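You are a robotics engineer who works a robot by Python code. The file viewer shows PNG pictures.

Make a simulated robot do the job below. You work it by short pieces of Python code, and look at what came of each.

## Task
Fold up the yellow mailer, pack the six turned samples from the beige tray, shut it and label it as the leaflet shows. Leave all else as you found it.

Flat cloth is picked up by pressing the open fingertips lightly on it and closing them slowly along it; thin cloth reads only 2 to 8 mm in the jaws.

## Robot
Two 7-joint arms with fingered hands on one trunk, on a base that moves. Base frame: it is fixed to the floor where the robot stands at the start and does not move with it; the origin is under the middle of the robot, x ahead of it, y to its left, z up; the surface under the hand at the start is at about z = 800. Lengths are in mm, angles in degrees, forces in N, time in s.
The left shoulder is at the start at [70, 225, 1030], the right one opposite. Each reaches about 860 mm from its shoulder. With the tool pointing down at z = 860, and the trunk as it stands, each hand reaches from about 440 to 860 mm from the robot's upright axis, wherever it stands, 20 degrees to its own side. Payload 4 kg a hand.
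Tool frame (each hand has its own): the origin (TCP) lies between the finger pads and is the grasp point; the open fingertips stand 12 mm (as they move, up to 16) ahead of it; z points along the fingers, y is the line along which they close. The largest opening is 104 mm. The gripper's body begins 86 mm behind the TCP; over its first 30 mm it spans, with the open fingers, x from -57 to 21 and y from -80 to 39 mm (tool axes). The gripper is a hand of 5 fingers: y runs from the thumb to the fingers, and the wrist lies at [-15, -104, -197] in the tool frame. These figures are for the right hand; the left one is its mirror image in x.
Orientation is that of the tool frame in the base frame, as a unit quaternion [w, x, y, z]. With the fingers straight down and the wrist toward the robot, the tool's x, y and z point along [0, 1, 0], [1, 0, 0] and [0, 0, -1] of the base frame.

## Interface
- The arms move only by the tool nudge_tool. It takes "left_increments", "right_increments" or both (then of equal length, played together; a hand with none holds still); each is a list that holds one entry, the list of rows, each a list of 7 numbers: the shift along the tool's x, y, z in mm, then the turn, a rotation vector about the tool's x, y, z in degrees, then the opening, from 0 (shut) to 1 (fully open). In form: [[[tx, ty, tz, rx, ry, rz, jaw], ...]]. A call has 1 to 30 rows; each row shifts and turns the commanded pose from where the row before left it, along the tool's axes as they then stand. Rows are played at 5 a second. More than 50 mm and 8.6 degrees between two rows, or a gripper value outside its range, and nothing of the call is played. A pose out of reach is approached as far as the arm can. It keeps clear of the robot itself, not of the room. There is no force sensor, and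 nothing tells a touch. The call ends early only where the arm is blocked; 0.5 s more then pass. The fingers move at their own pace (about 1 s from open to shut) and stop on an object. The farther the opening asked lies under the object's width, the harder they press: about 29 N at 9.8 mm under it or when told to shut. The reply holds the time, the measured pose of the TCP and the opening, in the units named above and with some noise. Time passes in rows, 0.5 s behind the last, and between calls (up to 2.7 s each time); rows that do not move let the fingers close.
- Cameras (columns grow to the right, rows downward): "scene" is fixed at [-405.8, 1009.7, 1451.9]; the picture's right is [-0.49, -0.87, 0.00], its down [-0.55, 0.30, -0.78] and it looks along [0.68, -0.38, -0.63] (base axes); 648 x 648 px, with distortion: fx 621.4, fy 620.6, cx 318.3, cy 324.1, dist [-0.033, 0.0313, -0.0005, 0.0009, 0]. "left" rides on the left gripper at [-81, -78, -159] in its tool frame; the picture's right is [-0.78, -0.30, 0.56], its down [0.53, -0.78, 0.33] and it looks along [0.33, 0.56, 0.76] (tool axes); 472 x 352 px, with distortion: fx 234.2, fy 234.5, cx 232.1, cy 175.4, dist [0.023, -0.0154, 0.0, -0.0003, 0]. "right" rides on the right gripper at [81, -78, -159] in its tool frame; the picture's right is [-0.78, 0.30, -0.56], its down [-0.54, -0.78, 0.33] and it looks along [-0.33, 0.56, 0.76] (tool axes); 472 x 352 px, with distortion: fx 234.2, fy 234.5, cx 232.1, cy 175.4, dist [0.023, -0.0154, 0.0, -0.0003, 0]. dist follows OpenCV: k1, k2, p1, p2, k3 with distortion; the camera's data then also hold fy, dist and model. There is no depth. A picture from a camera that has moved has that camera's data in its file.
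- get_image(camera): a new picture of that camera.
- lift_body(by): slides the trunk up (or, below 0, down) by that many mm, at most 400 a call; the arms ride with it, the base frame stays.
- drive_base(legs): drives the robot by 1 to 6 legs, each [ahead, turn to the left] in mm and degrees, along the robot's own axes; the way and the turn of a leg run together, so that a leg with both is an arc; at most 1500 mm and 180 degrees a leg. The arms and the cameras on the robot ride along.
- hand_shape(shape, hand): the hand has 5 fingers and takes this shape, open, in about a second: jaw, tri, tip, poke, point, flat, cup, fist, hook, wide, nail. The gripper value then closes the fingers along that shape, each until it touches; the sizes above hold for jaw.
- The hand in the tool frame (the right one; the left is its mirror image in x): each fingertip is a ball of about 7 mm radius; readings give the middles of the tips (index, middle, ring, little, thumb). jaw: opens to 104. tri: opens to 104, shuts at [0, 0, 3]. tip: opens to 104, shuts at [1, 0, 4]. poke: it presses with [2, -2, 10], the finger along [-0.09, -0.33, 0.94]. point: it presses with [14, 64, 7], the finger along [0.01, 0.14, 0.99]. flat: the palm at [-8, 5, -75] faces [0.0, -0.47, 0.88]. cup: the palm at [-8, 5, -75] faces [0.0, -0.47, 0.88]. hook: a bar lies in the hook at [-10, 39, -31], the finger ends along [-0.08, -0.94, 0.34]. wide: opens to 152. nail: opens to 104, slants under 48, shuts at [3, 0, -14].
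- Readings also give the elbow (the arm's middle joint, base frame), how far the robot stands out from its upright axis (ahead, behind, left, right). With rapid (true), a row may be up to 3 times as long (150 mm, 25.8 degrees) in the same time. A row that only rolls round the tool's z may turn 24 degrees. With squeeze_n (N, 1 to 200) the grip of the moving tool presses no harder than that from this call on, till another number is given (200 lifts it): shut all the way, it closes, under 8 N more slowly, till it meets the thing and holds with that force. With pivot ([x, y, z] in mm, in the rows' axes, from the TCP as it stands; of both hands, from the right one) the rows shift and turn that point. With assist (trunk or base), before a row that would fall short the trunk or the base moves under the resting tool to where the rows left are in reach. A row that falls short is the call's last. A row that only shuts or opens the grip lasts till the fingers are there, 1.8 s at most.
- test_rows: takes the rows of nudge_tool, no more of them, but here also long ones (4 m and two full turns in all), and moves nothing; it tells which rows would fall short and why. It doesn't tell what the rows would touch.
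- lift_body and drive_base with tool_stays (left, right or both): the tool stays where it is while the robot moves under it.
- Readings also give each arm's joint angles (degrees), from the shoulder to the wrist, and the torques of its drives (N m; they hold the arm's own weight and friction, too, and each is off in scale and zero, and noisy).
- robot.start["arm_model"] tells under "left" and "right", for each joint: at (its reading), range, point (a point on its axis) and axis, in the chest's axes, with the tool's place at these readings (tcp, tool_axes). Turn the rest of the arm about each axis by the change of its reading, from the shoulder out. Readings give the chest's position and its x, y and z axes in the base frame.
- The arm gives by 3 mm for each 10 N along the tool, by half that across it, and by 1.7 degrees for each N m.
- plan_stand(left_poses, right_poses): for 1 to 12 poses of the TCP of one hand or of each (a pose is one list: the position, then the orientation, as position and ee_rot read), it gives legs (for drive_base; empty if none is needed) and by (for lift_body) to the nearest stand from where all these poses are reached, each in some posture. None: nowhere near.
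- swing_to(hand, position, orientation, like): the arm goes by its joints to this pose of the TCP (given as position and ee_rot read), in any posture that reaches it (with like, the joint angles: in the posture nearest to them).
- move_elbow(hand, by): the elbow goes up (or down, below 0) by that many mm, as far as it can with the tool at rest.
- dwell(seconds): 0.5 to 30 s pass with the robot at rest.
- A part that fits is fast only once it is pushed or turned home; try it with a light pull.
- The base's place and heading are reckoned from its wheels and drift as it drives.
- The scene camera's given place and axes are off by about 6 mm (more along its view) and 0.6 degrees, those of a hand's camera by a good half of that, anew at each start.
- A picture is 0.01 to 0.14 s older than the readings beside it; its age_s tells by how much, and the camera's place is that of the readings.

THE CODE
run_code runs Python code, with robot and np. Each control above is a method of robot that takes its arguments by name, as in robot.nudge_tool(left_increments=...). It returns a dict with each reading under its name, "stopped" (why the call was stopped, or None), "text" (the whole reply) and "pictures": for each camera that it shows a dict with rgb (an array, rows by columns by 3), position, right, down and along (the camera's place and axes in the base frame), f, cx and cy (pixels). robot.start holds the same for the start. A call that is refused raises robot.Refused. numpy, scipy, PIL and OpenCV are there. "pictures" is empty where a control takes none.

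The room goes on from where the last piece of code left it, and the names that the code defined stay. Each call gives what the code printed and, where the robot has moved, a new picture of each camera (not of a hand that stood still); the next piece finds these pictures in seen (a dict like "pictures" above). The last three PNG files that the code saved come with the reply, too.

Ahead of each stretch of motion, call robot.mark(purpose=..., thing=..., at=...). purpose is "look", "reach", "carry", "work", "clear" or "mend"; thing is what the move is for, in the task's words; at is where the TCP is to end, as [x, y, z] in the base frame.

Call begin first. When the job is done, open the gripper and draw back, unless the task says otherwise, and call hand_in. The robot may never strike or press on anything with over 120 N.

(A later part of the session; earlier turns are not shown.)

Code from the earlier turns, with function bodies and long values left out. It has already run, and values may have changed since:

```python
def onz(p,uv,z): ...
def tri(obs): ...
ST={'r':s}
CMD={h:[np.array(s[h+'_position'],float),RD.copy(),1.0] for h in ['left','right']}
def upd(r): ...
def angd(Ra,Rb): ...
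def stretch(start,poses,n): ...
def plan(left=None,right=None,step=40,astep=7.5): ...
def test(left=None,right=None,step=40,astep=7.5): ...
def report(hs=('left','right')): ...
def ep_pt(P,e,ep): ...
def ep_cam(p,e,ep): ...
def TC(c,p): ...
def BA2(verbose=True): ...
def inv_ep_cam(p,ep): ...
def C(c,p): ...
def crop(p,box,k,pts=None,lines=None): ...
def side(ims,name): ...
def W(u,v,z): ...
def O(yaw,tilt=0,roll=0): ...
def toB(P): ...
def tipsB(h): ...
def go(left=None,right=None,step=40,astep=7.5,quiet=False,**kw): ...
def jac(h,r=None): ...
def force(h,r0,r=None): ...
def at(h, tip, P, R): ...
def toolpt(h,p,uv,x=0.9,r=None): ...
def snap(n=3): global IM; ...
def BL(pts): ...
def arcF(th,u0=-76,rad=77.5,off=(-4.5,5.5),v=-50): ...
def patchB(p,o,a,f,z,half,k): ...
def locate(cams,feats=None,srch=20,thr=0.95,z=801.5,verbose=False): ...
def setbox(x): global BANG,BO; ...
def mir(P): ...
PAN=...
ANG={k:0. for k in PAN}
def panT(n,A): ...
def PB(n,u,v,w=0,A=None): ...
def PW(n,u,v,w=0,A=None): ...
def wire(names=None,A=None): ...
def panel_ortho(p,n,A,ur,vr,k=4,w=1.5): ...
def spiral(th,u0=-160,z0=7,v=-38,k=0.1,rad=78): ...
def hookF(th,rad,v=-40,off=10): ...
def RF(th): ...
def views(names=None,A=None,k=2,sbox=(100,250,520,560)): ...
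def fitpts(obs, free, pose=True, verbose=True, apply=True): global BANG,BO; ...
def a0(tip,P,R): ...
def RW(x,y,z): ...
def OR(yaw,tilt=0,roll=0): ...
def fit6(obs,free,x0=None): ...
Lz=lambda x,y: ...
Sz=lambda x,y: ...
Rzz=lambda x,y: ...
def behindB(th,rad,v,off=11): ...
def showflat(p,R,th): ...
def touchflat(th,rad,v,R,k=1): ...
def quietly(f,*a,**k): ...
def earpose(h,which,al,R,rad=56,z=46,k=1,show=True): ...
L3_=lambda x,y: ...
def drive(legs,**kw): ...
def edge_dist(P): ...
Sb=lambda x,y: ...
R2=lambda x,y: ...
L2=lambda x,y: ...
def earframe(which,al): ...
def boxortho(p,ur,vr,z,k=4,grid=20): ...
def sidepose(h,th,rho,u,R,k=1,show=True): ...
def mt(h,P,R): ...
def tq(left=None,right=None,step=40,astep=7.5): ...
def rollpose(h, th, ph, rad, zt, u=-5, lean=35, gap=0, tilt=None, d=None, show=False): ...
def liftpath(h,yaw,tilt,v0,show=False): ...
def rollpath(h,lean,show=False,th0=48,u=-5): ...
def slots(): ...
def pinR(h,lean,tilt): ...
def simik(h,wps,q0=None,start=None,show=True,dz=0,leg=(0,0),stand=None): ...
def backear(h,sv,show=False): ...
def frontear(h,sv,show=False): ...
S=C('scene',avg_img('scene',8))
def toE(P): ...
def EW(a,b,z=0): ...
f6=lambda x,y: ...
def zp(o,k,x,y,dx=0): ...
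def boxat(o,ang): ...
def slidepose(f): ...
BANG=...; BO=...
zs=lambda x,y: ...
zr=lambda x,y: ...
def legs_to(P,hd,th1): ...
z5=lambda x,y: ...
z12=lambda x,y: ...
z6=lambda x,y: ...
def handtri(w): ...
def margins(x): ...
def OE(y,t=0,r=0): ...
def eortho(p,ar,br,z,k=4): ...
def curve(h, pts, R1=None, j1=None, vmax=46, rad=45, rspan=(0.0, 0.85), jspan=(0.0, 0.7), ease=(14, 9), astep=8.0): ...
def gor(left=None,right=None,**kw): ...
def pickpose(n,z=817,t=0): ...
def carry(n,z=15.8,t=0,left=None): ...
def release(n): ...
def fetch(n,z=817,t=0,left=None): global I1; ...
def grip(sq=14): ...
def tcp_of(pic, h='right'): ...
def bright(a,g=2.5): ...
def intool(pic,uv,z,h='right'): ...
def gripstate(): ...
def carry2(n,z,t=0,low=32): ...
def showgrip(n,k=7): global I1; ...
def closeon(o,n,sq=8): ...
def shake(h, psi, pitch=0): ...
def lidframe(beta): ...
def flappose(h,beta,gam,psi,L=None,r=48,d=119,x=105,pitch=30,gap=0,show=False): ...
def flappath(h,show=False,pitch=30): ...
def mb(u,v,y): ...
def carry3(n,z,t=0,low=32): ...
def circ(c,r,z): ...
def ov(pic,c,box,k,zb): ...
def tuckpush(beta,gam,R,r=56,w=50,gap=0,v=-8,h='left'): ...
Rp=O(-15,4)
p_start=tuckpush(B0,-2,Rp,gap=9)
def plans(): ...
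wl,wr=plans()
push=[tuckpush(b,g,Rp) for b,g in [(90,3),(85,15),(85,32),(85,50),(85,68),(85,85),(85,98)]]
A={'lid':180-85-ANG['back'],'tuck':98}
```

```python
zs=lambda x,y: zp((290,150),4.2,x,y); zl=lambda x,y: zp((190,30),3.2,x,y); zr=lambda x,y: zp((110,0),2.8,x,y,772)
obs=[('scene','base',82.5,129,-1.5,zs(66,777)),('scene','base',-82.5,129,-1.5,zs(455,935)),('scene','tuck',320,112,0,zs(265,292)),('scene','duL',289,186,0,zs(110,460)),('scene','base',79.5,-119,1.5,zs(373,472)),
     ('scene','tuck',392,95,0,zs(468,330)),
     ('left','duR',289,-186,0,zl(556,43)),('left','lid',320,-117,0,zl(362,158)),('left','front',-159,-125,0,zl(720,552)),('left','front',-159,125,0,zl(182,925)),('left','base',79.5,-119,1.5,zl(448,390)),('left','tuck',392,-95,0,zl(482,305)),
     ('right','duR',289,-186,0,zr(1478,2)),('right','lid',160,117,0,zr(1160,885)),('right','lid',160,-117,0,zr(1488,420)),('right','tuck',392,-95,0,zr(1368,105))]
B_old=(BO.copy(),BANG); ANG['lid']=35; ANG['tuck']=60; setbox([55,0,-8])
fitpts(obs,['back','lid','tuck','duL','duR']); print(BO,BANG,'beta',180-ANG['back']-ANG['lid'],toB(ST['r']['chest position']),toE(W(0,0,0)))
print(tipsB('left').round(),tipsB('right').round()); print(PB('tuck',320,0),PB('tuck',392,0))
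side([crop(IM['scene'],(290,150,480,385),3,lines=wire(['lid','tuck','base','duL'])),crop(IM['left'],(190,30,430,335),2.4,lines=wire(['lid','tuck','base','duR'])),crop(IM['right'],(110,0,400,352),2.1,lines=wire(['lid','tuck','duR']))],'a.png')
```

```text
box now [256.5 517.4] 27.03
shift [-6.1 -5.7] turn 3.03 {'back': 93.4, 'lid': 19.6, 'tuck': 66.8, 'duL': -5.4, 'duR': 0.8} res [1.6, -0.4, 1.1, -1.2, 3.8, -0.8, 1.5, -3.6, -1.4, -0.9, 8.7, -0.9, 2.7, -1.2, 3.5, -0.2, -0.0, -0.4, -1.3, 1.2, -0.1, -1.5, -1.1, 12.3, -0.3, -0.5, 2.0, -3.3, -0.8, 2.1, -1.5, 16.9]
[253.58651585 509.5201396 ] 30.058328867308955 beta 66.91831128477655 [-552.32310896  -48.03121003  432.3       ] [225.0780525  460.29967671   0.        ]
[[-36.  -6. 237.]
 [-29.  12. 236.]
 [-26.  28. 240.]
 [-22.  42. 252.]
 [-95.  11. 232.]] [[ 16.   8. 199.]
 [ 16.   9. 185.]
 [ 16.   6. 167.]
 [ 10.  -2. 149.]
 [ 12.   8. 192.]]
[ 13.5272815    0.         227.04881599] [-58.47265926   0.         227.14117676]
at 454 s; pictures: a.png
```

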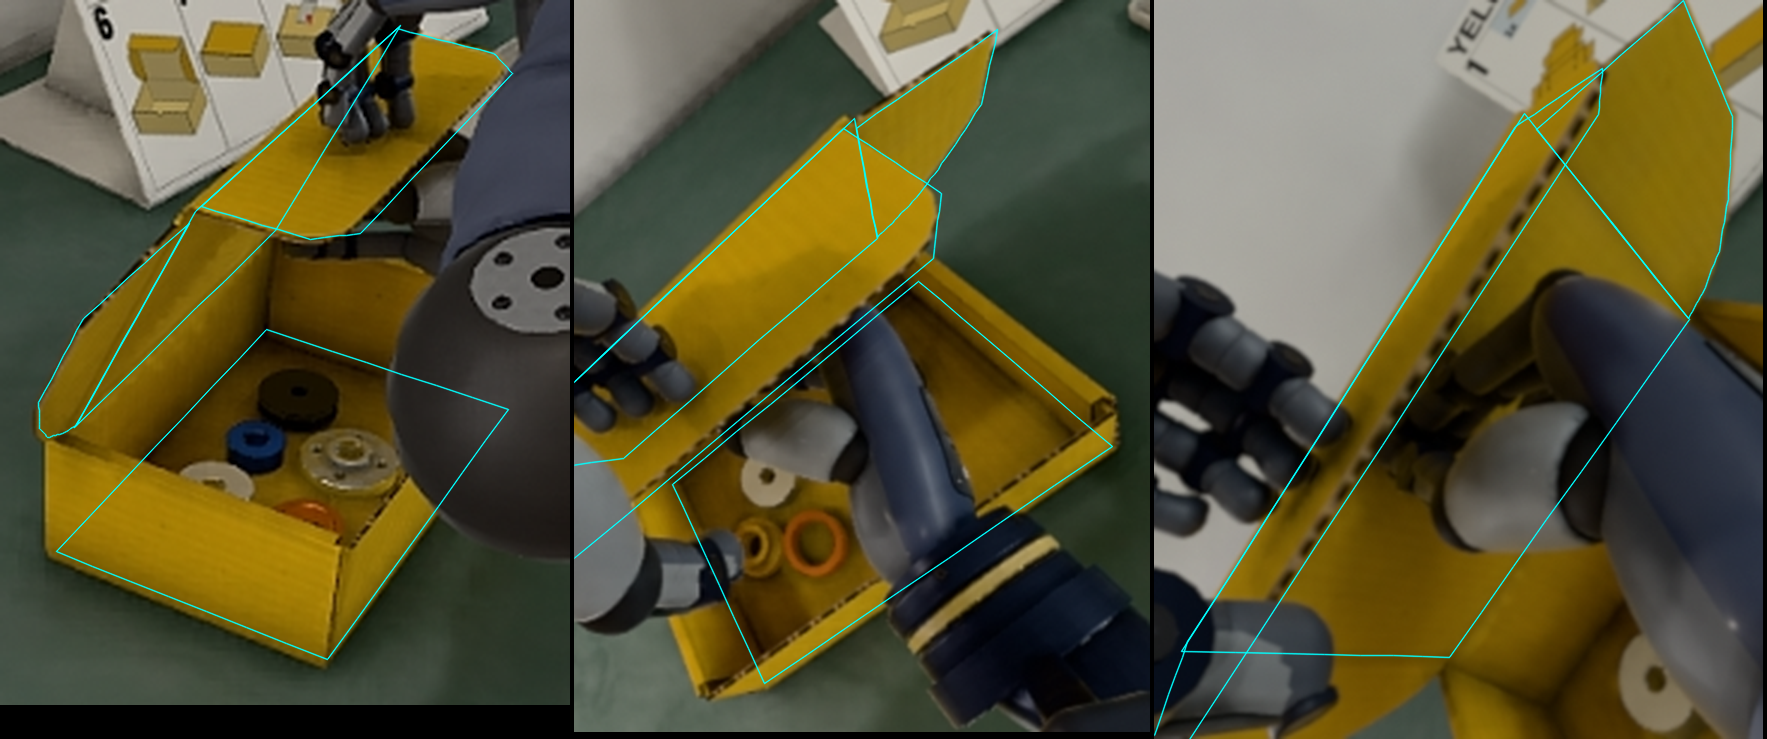

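```python
ANG['back']=86.5
Rp=O(-13,4); Rs=shake('right',36,-5)
def stoppose(beta,x=127,gap=0):
    H,ex,nb=lidframe(beta); return (at('right',[6,7,4],W(*(H+x*ex-(7.5+gap)*nb+[0,2,0])),Rs),Rs,0.0)
wl=[tuckpush(68,45,Rp,r=54,v=-6),tuckpush(76,22,Rp,r=56,v=-6),tuckpush(88,16,Rp,r=58,v=-6),tuckpush(97,14,Rp,r=58,v=-6,gap=2)]
wr=[(None,None,None),stoppose(73),stoppose(85),stoppose(96)]
print([toB(q[0]).round().tolist() for q in wl],[toB(q[0]).round().tolist() for q in wr[1:]])
wl=[q+(2,) for q in wl]; wr=[q+(2,) for q in wr]
n,t=tq(left=wl,right=wr); print(t)
if 'every row' in t[0]:
    robot.mark(purpose='mend',thing='tuck flap of the mailer lid',at=wl[-1][0].round().tolist())
    go(left=wl,right=wr)
    snap(3)
    A={'lid':180-96-86.5,'tuck':35}
    side([crop(IM['scene'],(270,80,480,385),2.4,lines=wire(['lid','tuck','base','duL'],A)),crop(IM['left'],(100,0,472,352),1.8,lines=wire(['lid','tuck','base','duR'],A)),crop(IM['right'],(30,0,420,352),1.8,lines=wire(['lid','tuck','duR'],A))],'a.png')
```

```text
[[-51.0, 7.0, 257.0], [-10.0, 7.0, 286.0], [39.0, 7.0, 298.0], [78.0, 7.0, 298.0]] [[35.0, 6.0, 193.0], [60.0, 6.0, 199.0], [85.0, 6.0, 201.0]]
['every row is in reach']
left box [ 76.9   8.1 298.5] err [-0.8  1.   0.4] [ 0.1  0.  -0.1] w 50.7 q [81, 19, -68, 88, 51, -80, 46] tq [17.34, 0.6, 8.52, 1.98, -0.6, 0.89, 0.09]
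right box [ 87.2   3.8 200.5] err [ 2.5 -1.8 -0.1] [-0.  -0.2 -0.1] w 0.1 q [18, 0, -41, 88, -73, -48, 171] tq [10.76, -4.11, 3.48, 7.59, -0.6, 0.14, -0.31]
at 456 s; pictures: scene, right, left, a.png
```

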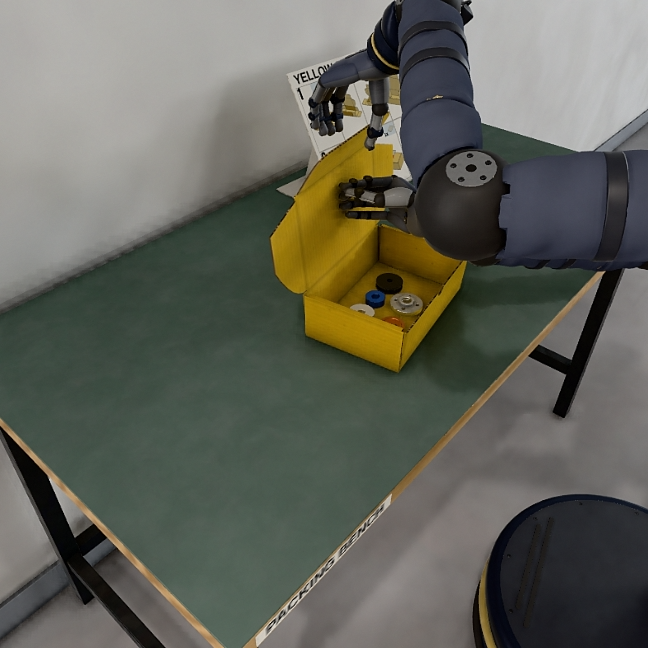

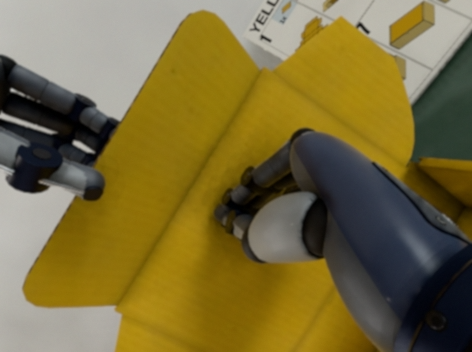

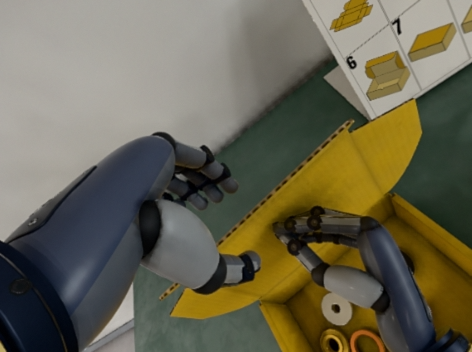

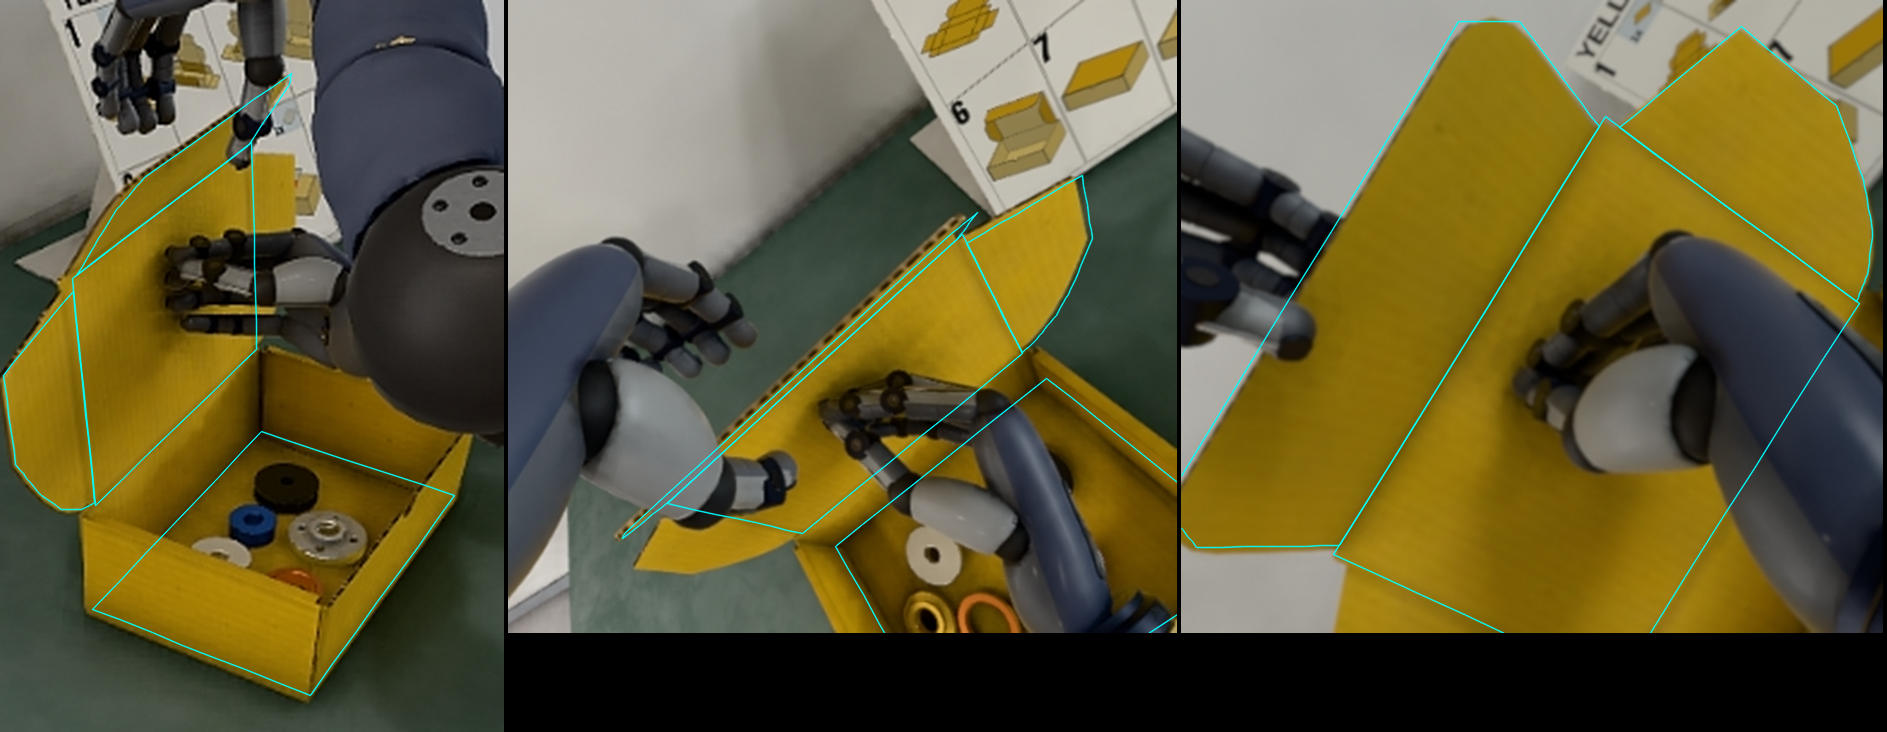

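```python
wl=[tuckpush(100,30,Rp,r=58,v=-7)+(2,),tuckpush(100,48,Rp,r=58,v=-7)+(2,),tuckpush(100,65,Rp,r=58,v=-7)+(2,),tuckpush(100,80,Rp,r=58,v=-7)+(1,)]
wr=[stoppose(101,130)+(2,),(None,None,None,5)]
robot.mark(purpose='work',thing='tuck flap of the mailer lid',at=wl[-1][0].round().tolist())
go(left=wl,right=wr)
snap(1)
A={'lid':180-100-86.5,'tuck':80}
side([crop(IM['scene'],(270,80,480,385),2.4,lines=wire(['lid','tuck','base','duL'],A)),crop(IM['left'],(100,0,472,352),1.8,lines=wire(['lid','tuck','base','duR'],A)),crop(IM['right'],(30,0,420,352),1.8,lines=wire(['lid','tuck','duR'],A))],'a.png')
```

```text
left box [ 30.1   6.2 268.1] err [-1.6  0.2  3. ] [-0.  -0.6  0.1] w 51.2 q [76, 23, -70, 101, 46, -82, 53] tq [13.55, 0.87, 6.08, 2.13, 0.22, -0.32, 0.0]
right box [ 94.5   4.3 204.1] err [-1.9 -1.3  1.5] [ 0.  -0.2 -0.2] w 0.1 q [19, 0, -40, 87, -73, -47, 171] tq [11.59, -2.26, 4.48, 5.88, -0.47, -0.11, -0.27]
at 458 s; pictures: scene, right, left, a.png
```

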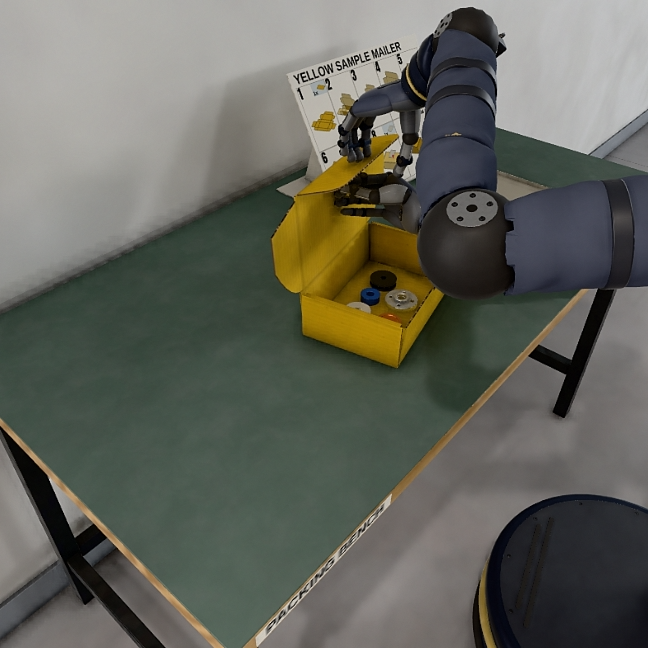

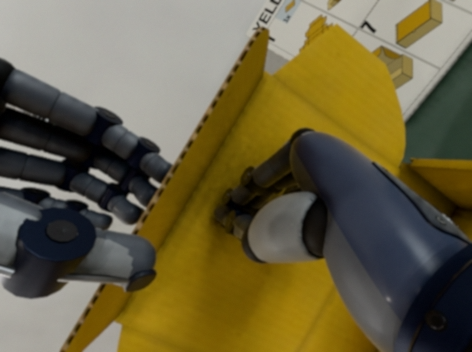

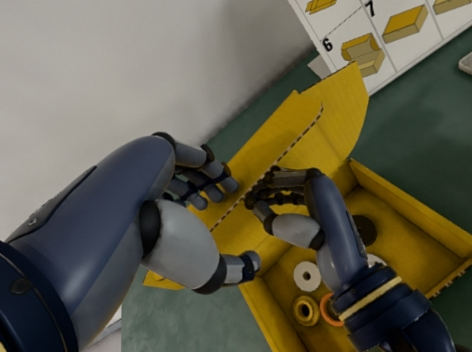

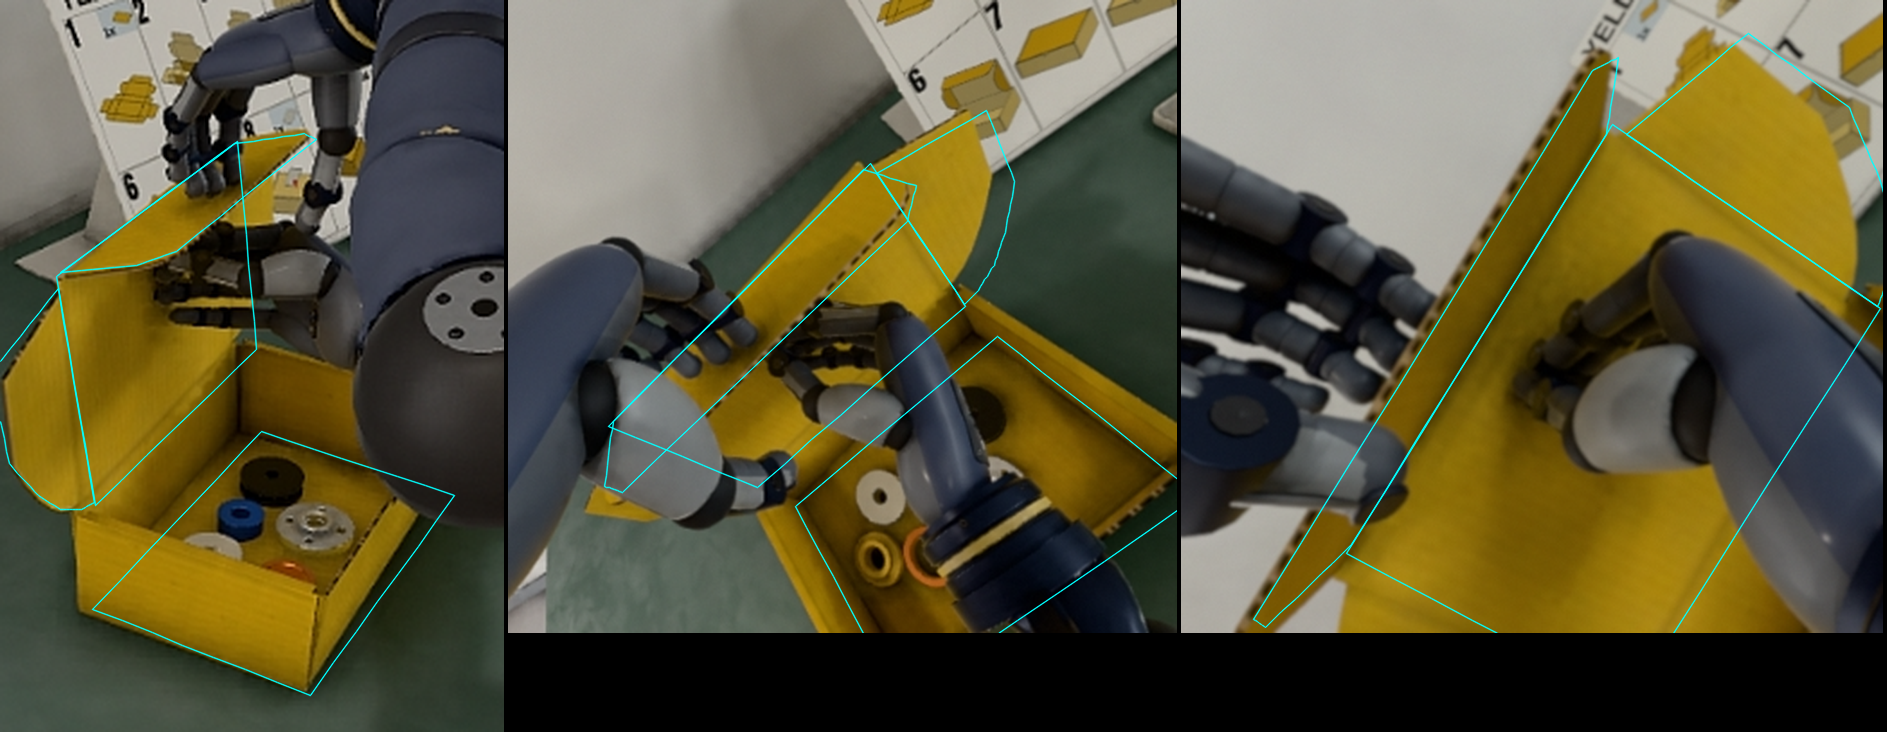

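```python
wl=[tuckpush(100,94,Rp,r=57,v=-7)+(2,),tuckpush(100,107,Rp,r=56,v=-7)+(2,)]
robot.mark(purpose='work',thing='tuck flap of the mailer lid',at=wl[-1][0].round().tolist())
go(left=wl); report(['right'])
snap(3)
side([crop(IM['scene'],(260,130,480,385),4)],'a.png')
side([crop(IM['left'],(120,30,472,352),2.8),crop(IM['right'],(80,0,440,352),2.6)],'b.png')
```

```text
left box [ 26.3   6.3 242.1] err [-0.8  0.3  3.3] [ 0.1 -0.6 -0. ] w 49.9 q [75, 24, -72, 102, 44, -80, 55] tq [13.6, 1.05, 6.45, 1.41, 0.14, -0.11, 0.0]
right box [ 94.6   5.4 205.1] err [-1.8 -0.2  2.5] [-0.1 -0.3 -0.2] w 0.1 q [20, 0, -41, 87, -72, -48, 171] tq [11.87, -3.59, 4.02, 6.59, -0.55, 0.09, -0.27]
at 460 s; pictures: scene, left, a.png, b.png
```

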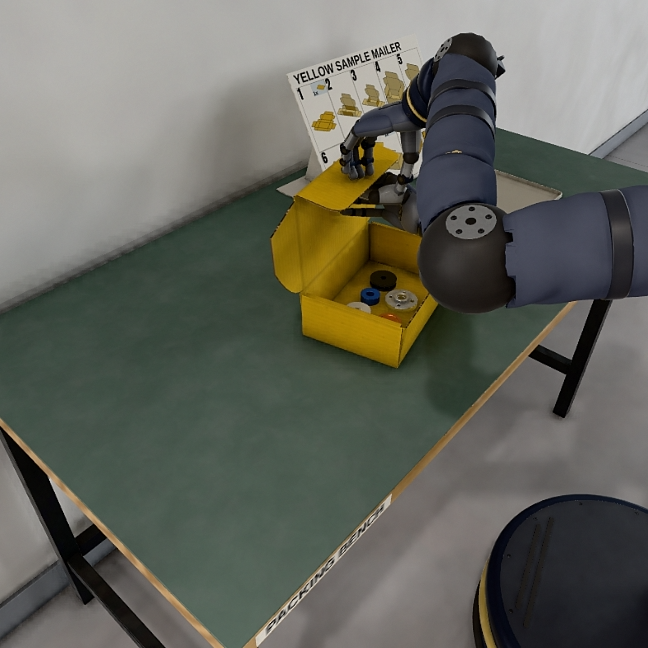

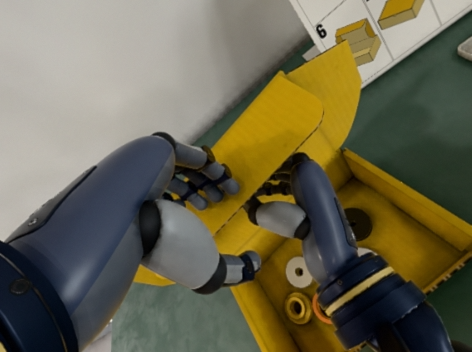

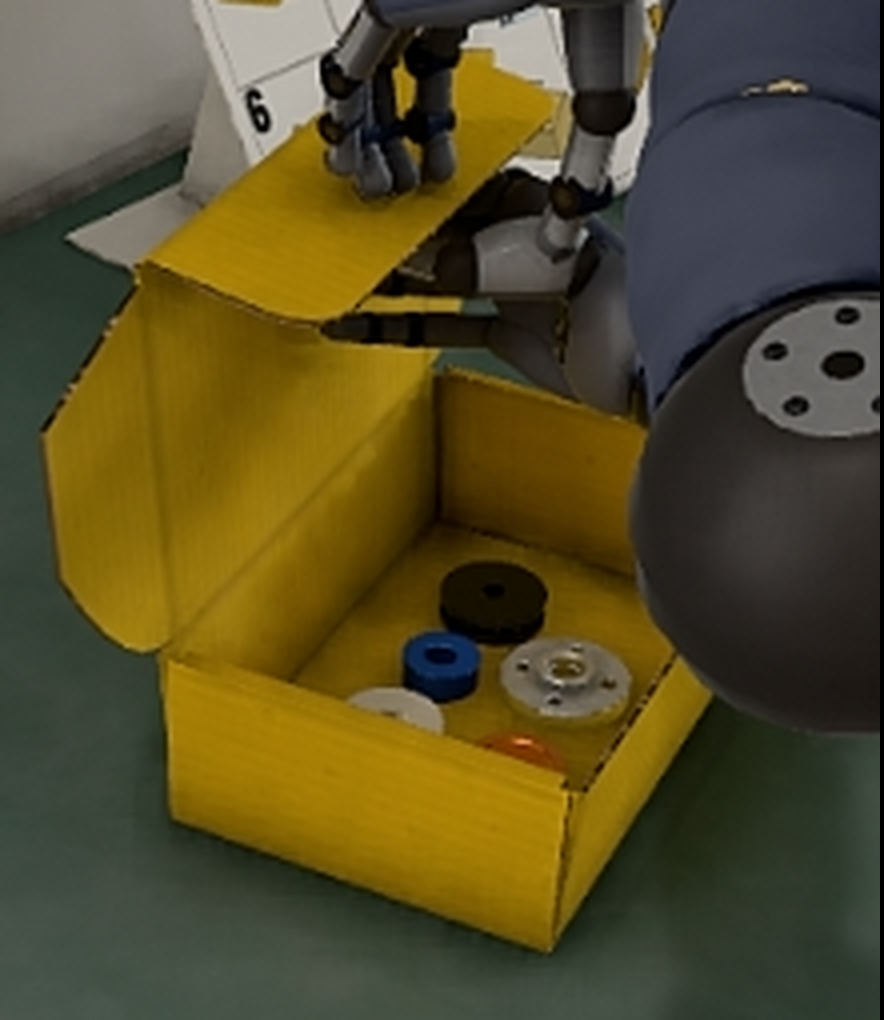

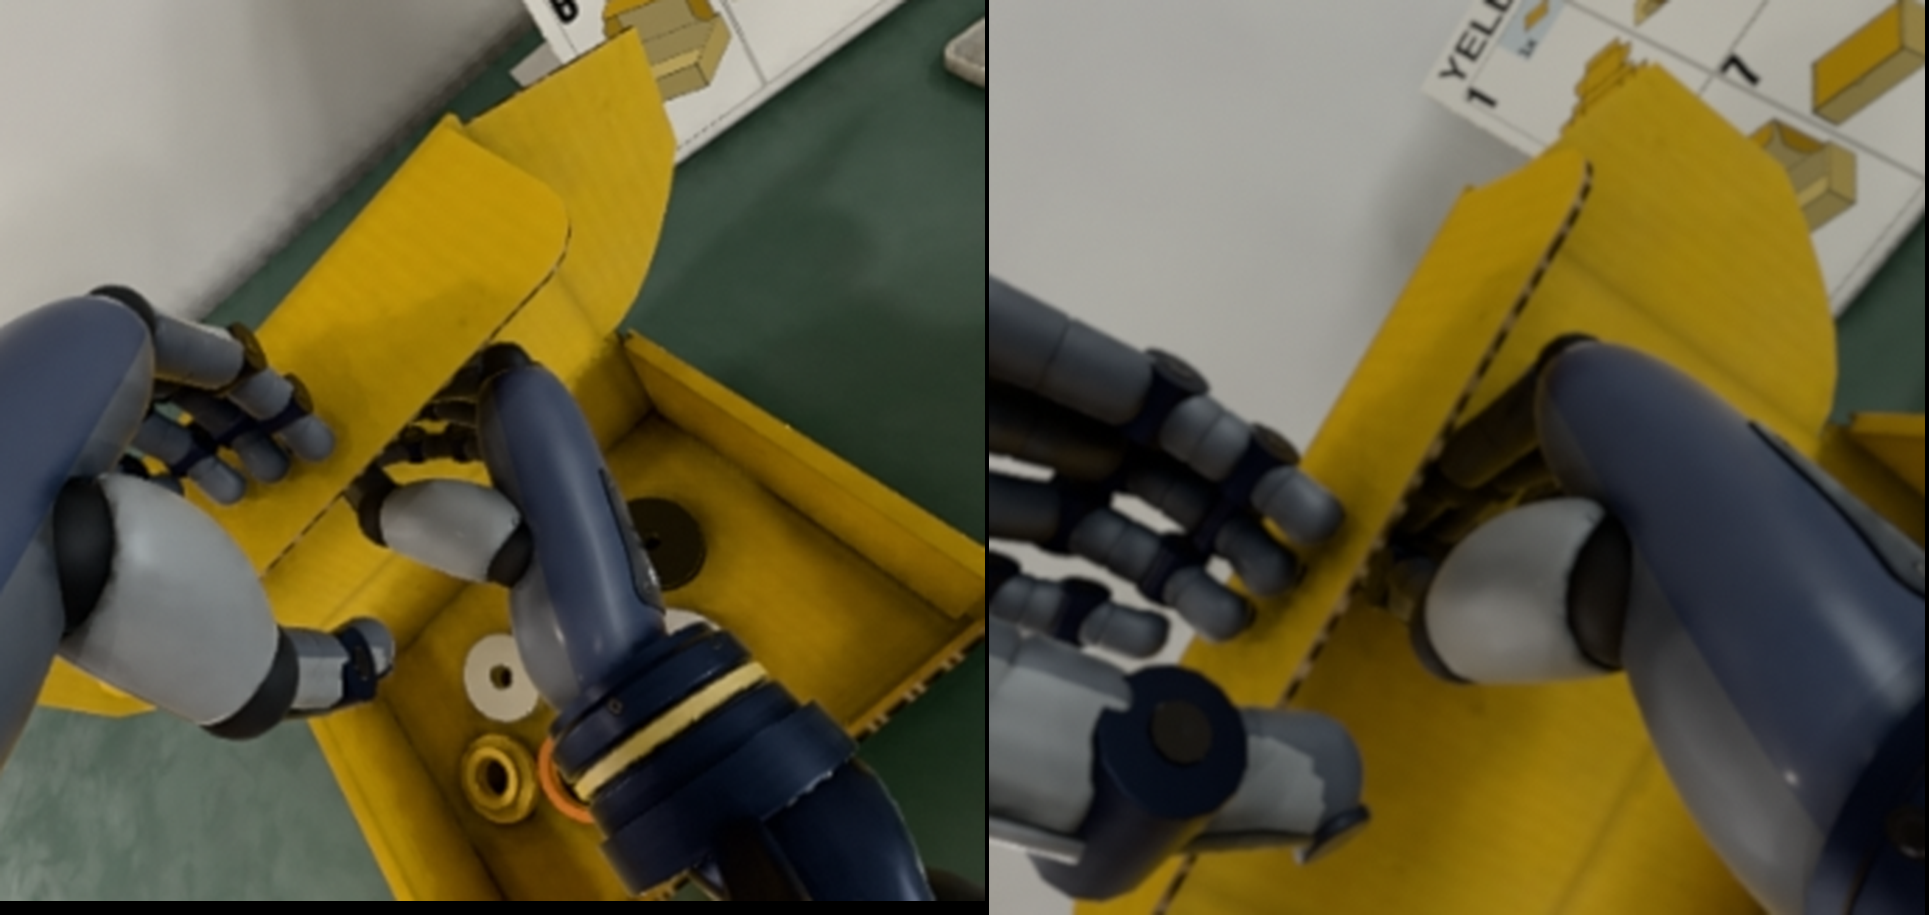

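```python
zs=lambda x,y: zp((260,130),4,x,y); zl=lambda x,y: zp((120,30),2.8,x,y); zr=lambda x,y: zp((80,0),2.6,x,y,989)
obs=[('scene','base',82.5,129,-1.5,zs(170,820)),('scene','base',-82.5,129,-1.5,zs(550,952)),('scene','tuck',320,112,0,zs(148,263)),('scene','duL',289,186,0,zs(43,432)),('scene','base',79.5,-119,1.5,zs(438,520)),('scene','lid',160,117,0,zs(170,648)),
     ('left','duR',289,-186,0,zl(636,29)),('left','lid',320,-117,0,zl(452,116)),('left','base',79.5,-119,1.5,zl(653,410)),('left','base',79.5,119,1.5,zl(388,658)),('left','lid',160,-117,0,zl(618,330)),('left','duR',229,-186,0,zl(674,150)),
     ('right','duR',289,-186,0,zr(1652,62)),('right','lid',160,-117,0,zr(1818,440)),('right','lid',320,-117,0,zr(1468,186))]
ANG['lid']=-8; ANG['tuck']=98
fitpts(obs,['back','lid','duL','duR']); print(BO,BANG,'beta',180-ANG['back']-ANG['lid'],toB(ST['r']['chest position']))
X,res=tri([(IM['left'],zl(556,265)),(IM['right'],zr(1582,195))]); K=PB('tuck',320,0); d=toB(X)-K; print('tuck tip',d.round(1),np.hypot(d[0],d[2]),np.degrees(np.arctan2(-d[0],d[2])),res)
side([crop(IM['scene'],(260,130,480,385),2.6,lines=wire(['lid','tuck','base','duL'])),crop(IM['left'],(120,30,472,352),1.9,lines=wire(['lid','tuck','base','duR'])),crop(IM['right'],(80,0,440,352),1.8,lines=wire(['lid','tuck','duR']))],'a.png')
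```

```text
shift [11.5 -0.4] turn 2.48 {'back': 84.3, 'lid': 1.2, 'duL': -1.1, 'duR': 1.7} res [0.8, -0.6, -0.4, 0.4, -0.1, -1.2, 0.1, -0.4, -0.6, -0.3, 0.8, -2.2, -0.9, -0.6, -0.2, -0.2, -0.2, 0.8, -7.0, 7.4, -5.8, 5.5, 0.7, -1.9, 1.0, 0.2, -0.2, 0.7, 0.6, -0.3]
[263.71776594 514.87476499] 32.537036758099 beta 94.57340300021932 [-564.71600769  -24.84481029  432.5       ]
tuck tip [-70.3 -96.  -10.5] 71.06149718199033 98.48125428396764 [array([ 0.5, -0.1]), array([-0.6,  0.6])]
at 460 s; pictures: a.png
```

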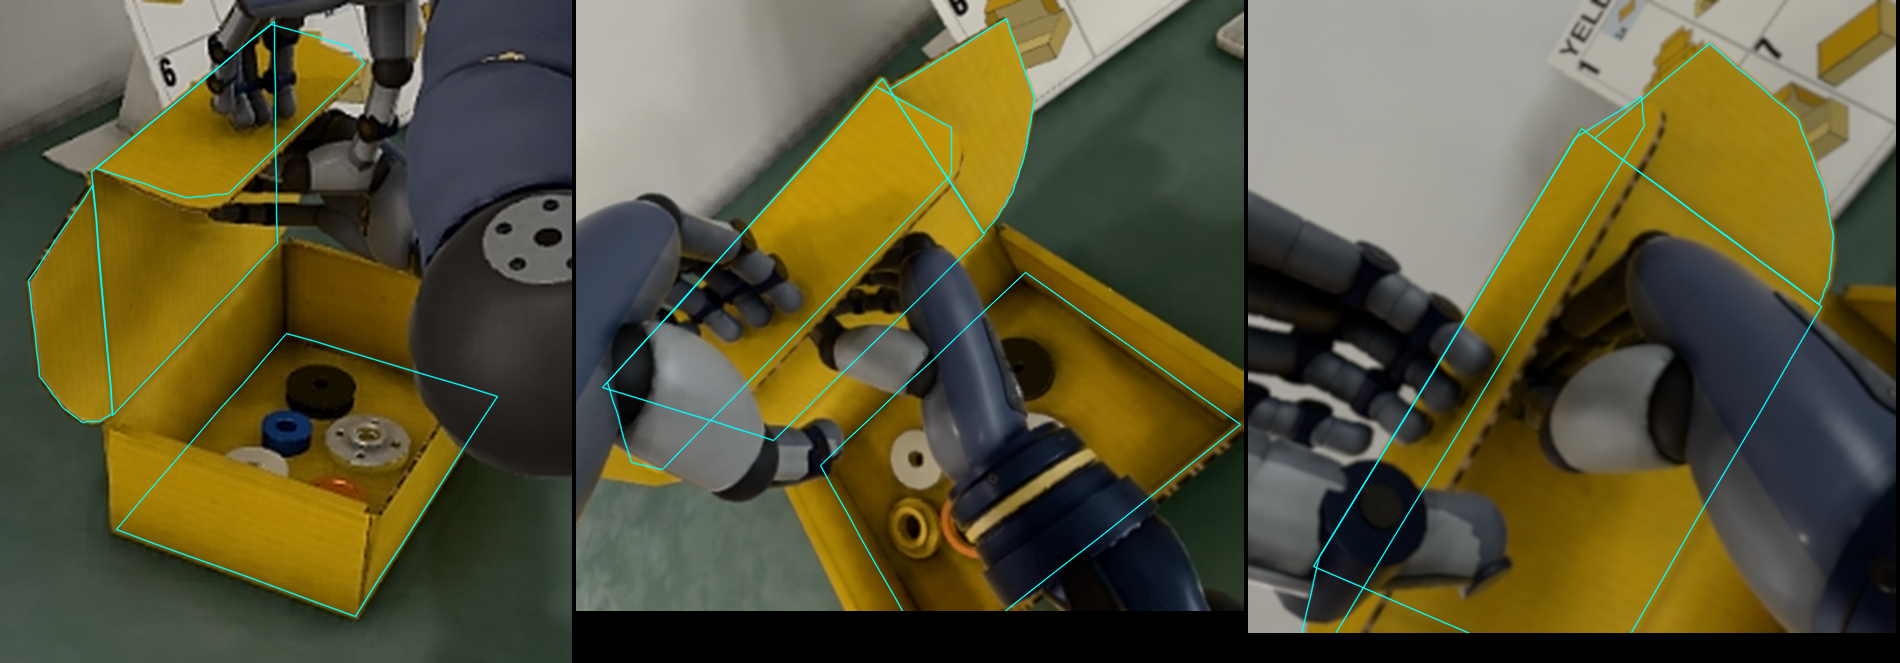

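```python
ANG['tuck']=68; ANG['back']=86; ANG['lid']=0.0; B0=94.0
def flappath(h,show=False,pitch=28,b=None):
    k=dict(show=show,pitch=pitch); b=b or B0
    A=[flappose(h,b,0,42,17,gap=11,d=105,x=95,**k),flappose(h,b-1,15,33,19,d=105,x=95,**k),flappose(h,b-2,30,25,21,d=105,x=95,**k),flappose(h,b-3,50,20,22,d=105,x=96,**k),flappose(h,b-3,70,22,22,d=105,x=98,**k),
       flappose(h,b-3,85,38,d=105,x=100,**k),flappose(h,b-2,95,65,d=100,x=100,**k),flappose(h,b-2,100,90,d=88,x=100,**k),flappose(h,b-2,101,113,d=63,r=47,x=100,**k)]
    Bc=[flappose(h,bb,101,113,d=61,r=47,x=xx,**k) for bb,xx in [(80,102),(65,105),(50,108),(40,110),(33,112)]]
    return A,Bc
AL,BLc=flappath('left'); AR,BRc=flappath('right')
def toflaps():
    pL,RL,jL=AL[0]; pR,RR,jR=AR[0]
    wl=curve('left',[W(25,8,305),W(30,215,305),pL+RL@[0,18,-38],pL],RL,jL,rspan=(0.2,0.92),jspan=(0.3,0.7),rad=45,ease=(14,12))
    wr=curve('right',[W(35,-10,200),W(25,-200,190),pR+RR@[0,18,-38],pR],RR,jR,rspan=(0.15,0.9),jspan=(0.45,0.8),rad=45,ease=(6,12))
    n=max(len(wl),len(wr)); return stretch(CMD['left'],wl,n),stretch(CMD['right'],wr,n)
wl,wr=toflaps(); print(len(wl))
print(tq(left=wl,right=wr,step=49.5,astep=8.5))
print(tq(left=wl+AL[1:]+BLc,right=wr+AR[1:]+BRc,step=49.5,astep=8.5))
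simik('left',wl[3::4]+AL[::2]+BLc[::2]); simik('right',wr[3::4]+AR[::2]+BRc[::2])
```

```text
15
(15, ['every row is in reach'])
(41, ['every row is in reach'])
tcp [26.0, 57.0, 305.0] e 0.0 q [85, 33, -74, 104, 55, -76, 59] elb [-226.0, 380.0, 413.0] wr [-91.0, 110.0, 488.0] sw 427
tcp [35.0, 202.0, 300.0] e 0.0 q [72, 59, -65, 112, 53, -58, 76] elb [-337.0, 483.0, 384.0] wr [-118.0, 272.0, 447.0] sw 393
tcp [127.0, 257.0, 204.0] e 0.0 q [49, 50, -52, 92, 32, -41, 99] elb [-337.0, 453.0, 295.0] wr [-60.0, 315.0, 313.0] sw 474
tcp [153.0, 230.0, 172.0] e 0.0 q [38, 35, -37, 86, 16, -43, 107] elb [-331.0, 390.0, 223.0] wr [-46.0, 274.0, 265.0] sw 494
tcp [99.0, 225.0, 176.0] e 0.0 q [22, 20, -20, 102, -13, -62, 112] elb [-376.0, 312.0, 148.0] wr [-107.0, 207.0, 262.0] sw 433
tcp [65.0, 191.0, 179.0] e 0.0 q [15, 9, -18, 109, -25, -65, 109] elb [-402.0, 253.0, 122.0] wr [-141.0, 162.0, 262.0] sw 404
tcp [86.0, 144.0, 181.0] e 0.0 q [28, 31, -26, 96, 42, -41, 71] elb [-362.0, 373.0, 188.0] wr [-82.0, 264.0, 266.0] sw 458
tcp [73.0, 105.0, 182.0] e 0.0 q [51, 22, -30, 53, 101, -72, -2] elb [-260.0, 330.0, 251.0] wr [50.0, 313.0, 262.0] sw 591
tcp [51.0, 105.0, 178.0] e 0.0 q [42, 25, -25, 66, 100, -66, -9] elb [-295.0, 344.0, 219.0] wr [12.0, 313.0, 252.0] sw 558
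tcp [2.0, 105.0, 152.0] e 0.0 q [22, 22, -10, 82, 101, -61, -39] elb [-375.0, 326.0, 155.0] wr [-68.0, 313.0, 196.0] sw 509
tcp [-18.0, 105.0, 126.0] e 0.0 q [15, 16, -2, 83, 104, -65, -64] elb [-408.0, 295.0, 130.0] wr [-99.0, 313.0, 148.0] sw 508
tcp [47.0, -17.0, 200.0] e 0.0 q [7, -6, -29, 99, -66, -38, 148] elb [-430.0, -203.0, 110.0] wr [-174.0, -45.0, 187.0] sw 445
tcp [27.0, -155.0, 192.0] e 0.0 q [1, 9, -14, 118, -21, -42, 110] elb [-460.0, -292.0, 106.0] wr [-190.0, -193.0, 225.0] sw 365
tcp [121.0, -250.0, 188.0] e 0.0 q [18, 21, -8, 101, 9, -50, 91] elb [-364.0, -359.0, 146.0] wr [-84.0, -293.0, 265.0] sw 437
tcp [153.0, -230.0, 172.0] e 0.0 q [25, 18, -11, 93, 8, -51, 88] elb [-329.0, -340.0, 156.0] wr [-46.0, -274.0, 265.0] sw 471
tcp [99.0, -225.0, 176.0] e 0.0 q [16, 7, -10, 106, -22, -62, 102] elb [-375.0, -279.0, 123.0] wr [-107.0, -207.0, 262.0] sw 417
tcp [65.0, -191.0, 179.0] e 0.0 q [12, 3, -16, 112, -32, -67, 108] elb [-396.0, -258.0, 114.0] wr [-141.0, -162.0, 262.0] sw 394
tcp [86.0, -144.0, 181.0] e 0.0 q [23, 28, -21, 101, 32, -45, 77] elb [-348.0, -390.0, 168.0] wr [-82.0, -264.0, 266.0] sw 436
tcp [73.0, -105.0, 182.0] e 0.0 q [45, 26, -29, 63, 99, -66, 5] elb [-253.0, -374.0, 234.0] wr [50.0, -313.0, 262.0] sw 566
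tcp [51.0, -105.0, 178.0] e 0.0 q [37, 28, -24, 75, 97, -60, -2] elb [-287.0, -385.0, 207.0] wr [12.0, -313.0, 252.0] sw 533
tcp [2.0, -105.0, 152.0] e 0.0 q [17, 23, -10, 89, 98, -54, -36] elb [-370.0, -367.0, 147.0] wr [-68.0, -313.0, 196.0] sw 484
tcp [-18.0, -105.0, 126.0] e 0.0 q [10, 16, -2, 89, 103, -58, -62] elb [-408.0, -332.0, 123.0] wr [-99.0, -313.0, 148.0] sw 484
at 460 s; pictures: scene
```

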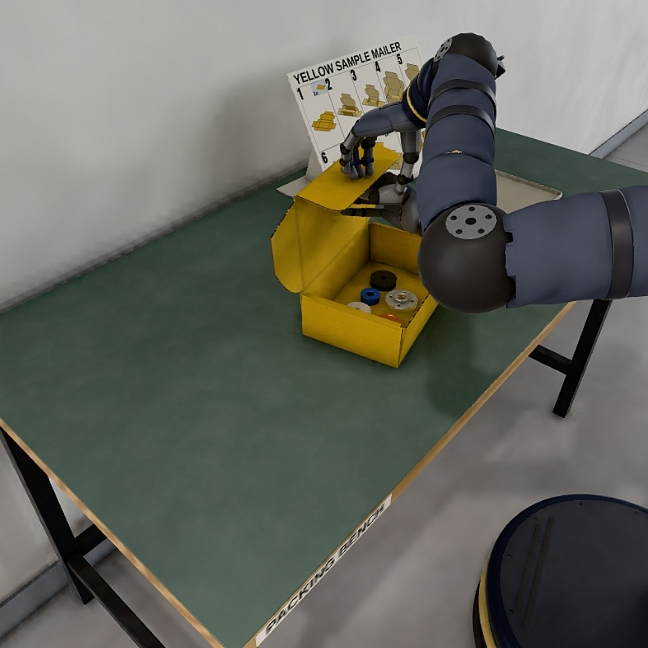

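```python
TLc,res=tri([(IM['scene'],(287.5,72.5)),(IM['right'],zr(1423,90))]); print('top left',toE(TLc).round(),res)
BLf=onz(S,[(338.5,218.5)],801)[0]; BRf=onz(S,[(452.7,157)],801)[0]; print(toE(BLf).round(),toE(BRf).round())
nL=np.cross(BRf-BLf,TLc-BLf); nL/=np.linalg.norm(nL); nL*=np.sign(nL[2]); print('lean',np.degrees(np.arcsin(nL[2])))
HJ=np.array([[6,59,3],[-11,59,4],[-28,60,0],[-43,57,-19],[6,66,-19],[-28,66,-20],[-45,55,-40]],float)
print('clear of leaflet',min((((p+(HJ-[0,7,0])@R.T)-BLf)@nL).min() for p,R,j in wr+AR).round())
```

```text
top left [626. 276. 265.] [array([-0.5,  1.2]), array([-0.5, -1.5])]
[481. 280.   1.] [ 464. -145.    1.]
lean 28.84761435477768
clear of leaflet 78.0
at 460 s; pictures: none, as the robot has not moved
```

```python
print(ANG); print({k:v for k,v in PAN.items()})
report()
snap(3)
from PIL import Image
Image.fromarray(IM['scene']['rgb'].astype(np.uint8)).resize((1296,1296),Image.BICUBIC).save('s.png')
Image.fromarray(np.hstack([IM['left']['rgb'],IM['right']['rgb']]).astype(np.uint8)).resize((1888,704),Image.BICUBIC).save('h.png')
```

```text
{'base': 0.0, 'front': np.float64(85.64656490421004), 'back': 86, 'lid': 0.0, 'tuck': 68, 'feL': 90, 'beL': 90, 'outL': 90, 'spL': 90, 'inL': 90, 'duL': np.float64(-1.0798114914627446), 'feR': 90, 'beR': 90, 'outR': 90, 'spR': 90, 'inR': 90, 'duR': np.float64(1.7126642757137567)}
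{'base': (None, None, None, [(-81, -127.5), (81, -127.5), (81, 127.5), (-81, 127.5)]), 'front': ('base', (-81, 0), (0, 1), [(-81, -125), (-81, 125), (-159, 125), (-159, 11), (-149, 0), (-159, -11), (-159, -125)]), 'back': ('base', (81, 0), (0, -1), [(81, -125), (81, 125), (160, 125), (160, -125)]), 'lid': ('back', (160, 0), (0, -1), [(160, -117), (160, 117), (320, 117), (320, -117)]), 'tuck': ('lid', (320, 0), (0, -1), [(320, -112), (320, 112), (375, 112), (392, 95), (392, -95), (375, -112)]), 'feL': ('front', (0, 125), (1, 0), [(-84, 125), (-84, 202), (-141, 202), (-153, 178), (-157, 125)]), 'beL': ('back', (0, 125), (1, 0), [(85, 125), (85, 202), (142, 202), (154, 178), (158, 125)]), 'outL': ('base', (0, 127.5), (1, 0), [(-82.5, 127.5), (82.5, 127.5), (82.5, 206.5), (-82.5, 206.5)]), 'spL': ('outL', (0, 206.5), (1, 0), [(-79, 206.5), (79, 206.5), (79, 213.5), (-79, 213.5)]), 'inL': ('spL', (0, 213.5), (1, 0), [(-79, 213.5), (79, 213.5), (76, 289), (-76, 289)]), 'duL': ('lid', (0, 117), (1, 0), [(162, 117), (312, 117), (289, 186), (229, 186), (196, 167), (176, 150), (165, 131)]), 'feR': ('front', (0, -125), (-1, 0), [(-84, -125), (-84, -202), (-141, -202), (-153, -178), (-157, -125)]), 'beR': ('back', (0, -125), (-1, 0), [(85, -125), (85, -202), (142, -202), (154, -178), (158, -125)]), 'outR': ('base', (0, -127.5), (-1, 0), [(-82.5, -127.5), (82.5, -127.5), (82.5, -206.5), (-82.5, -206.5)]), 'spR': ('outR', (0, -206.5), (-1, 0), [(-79, -206.5), (79, -206.5), (79, -213.5), (-79, -213.5)]), 'inR': ('spR', (0, -213.5), (-1, 0), [(-79, -213.5), (79, -213.5), (76, -289), (-76, -289)]), 'duR': ('lid', (0, -117), (-1, 0), [(162, -117), (312, -117), (289, -186), (229, -186), (196, -167), (176, -150), (165, -131)])}
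left box [ 15.2   6.1 242.1] err [-0.8  0.3  3.3] [ 0.1 -0.6 -0. ] w 49.9 q [75, 24, -72, 102, 44, -80, 55] tq [13.6, 1.05, 6.45, 1.41, 0.14, -0.11, 0.0]
right box [ 83.3   2.3 205.1] err [-1.8 -0.1  2.5] [-0.1 -0.3 -0.2] w 0.1 q [20, 0, -41, 87, -72, -48, 171] tq [11.87, -3.59, 4.02, 6.59, -0.55, 0.09, -0.27]
at 460 s; pictures: s.png, h.png
```

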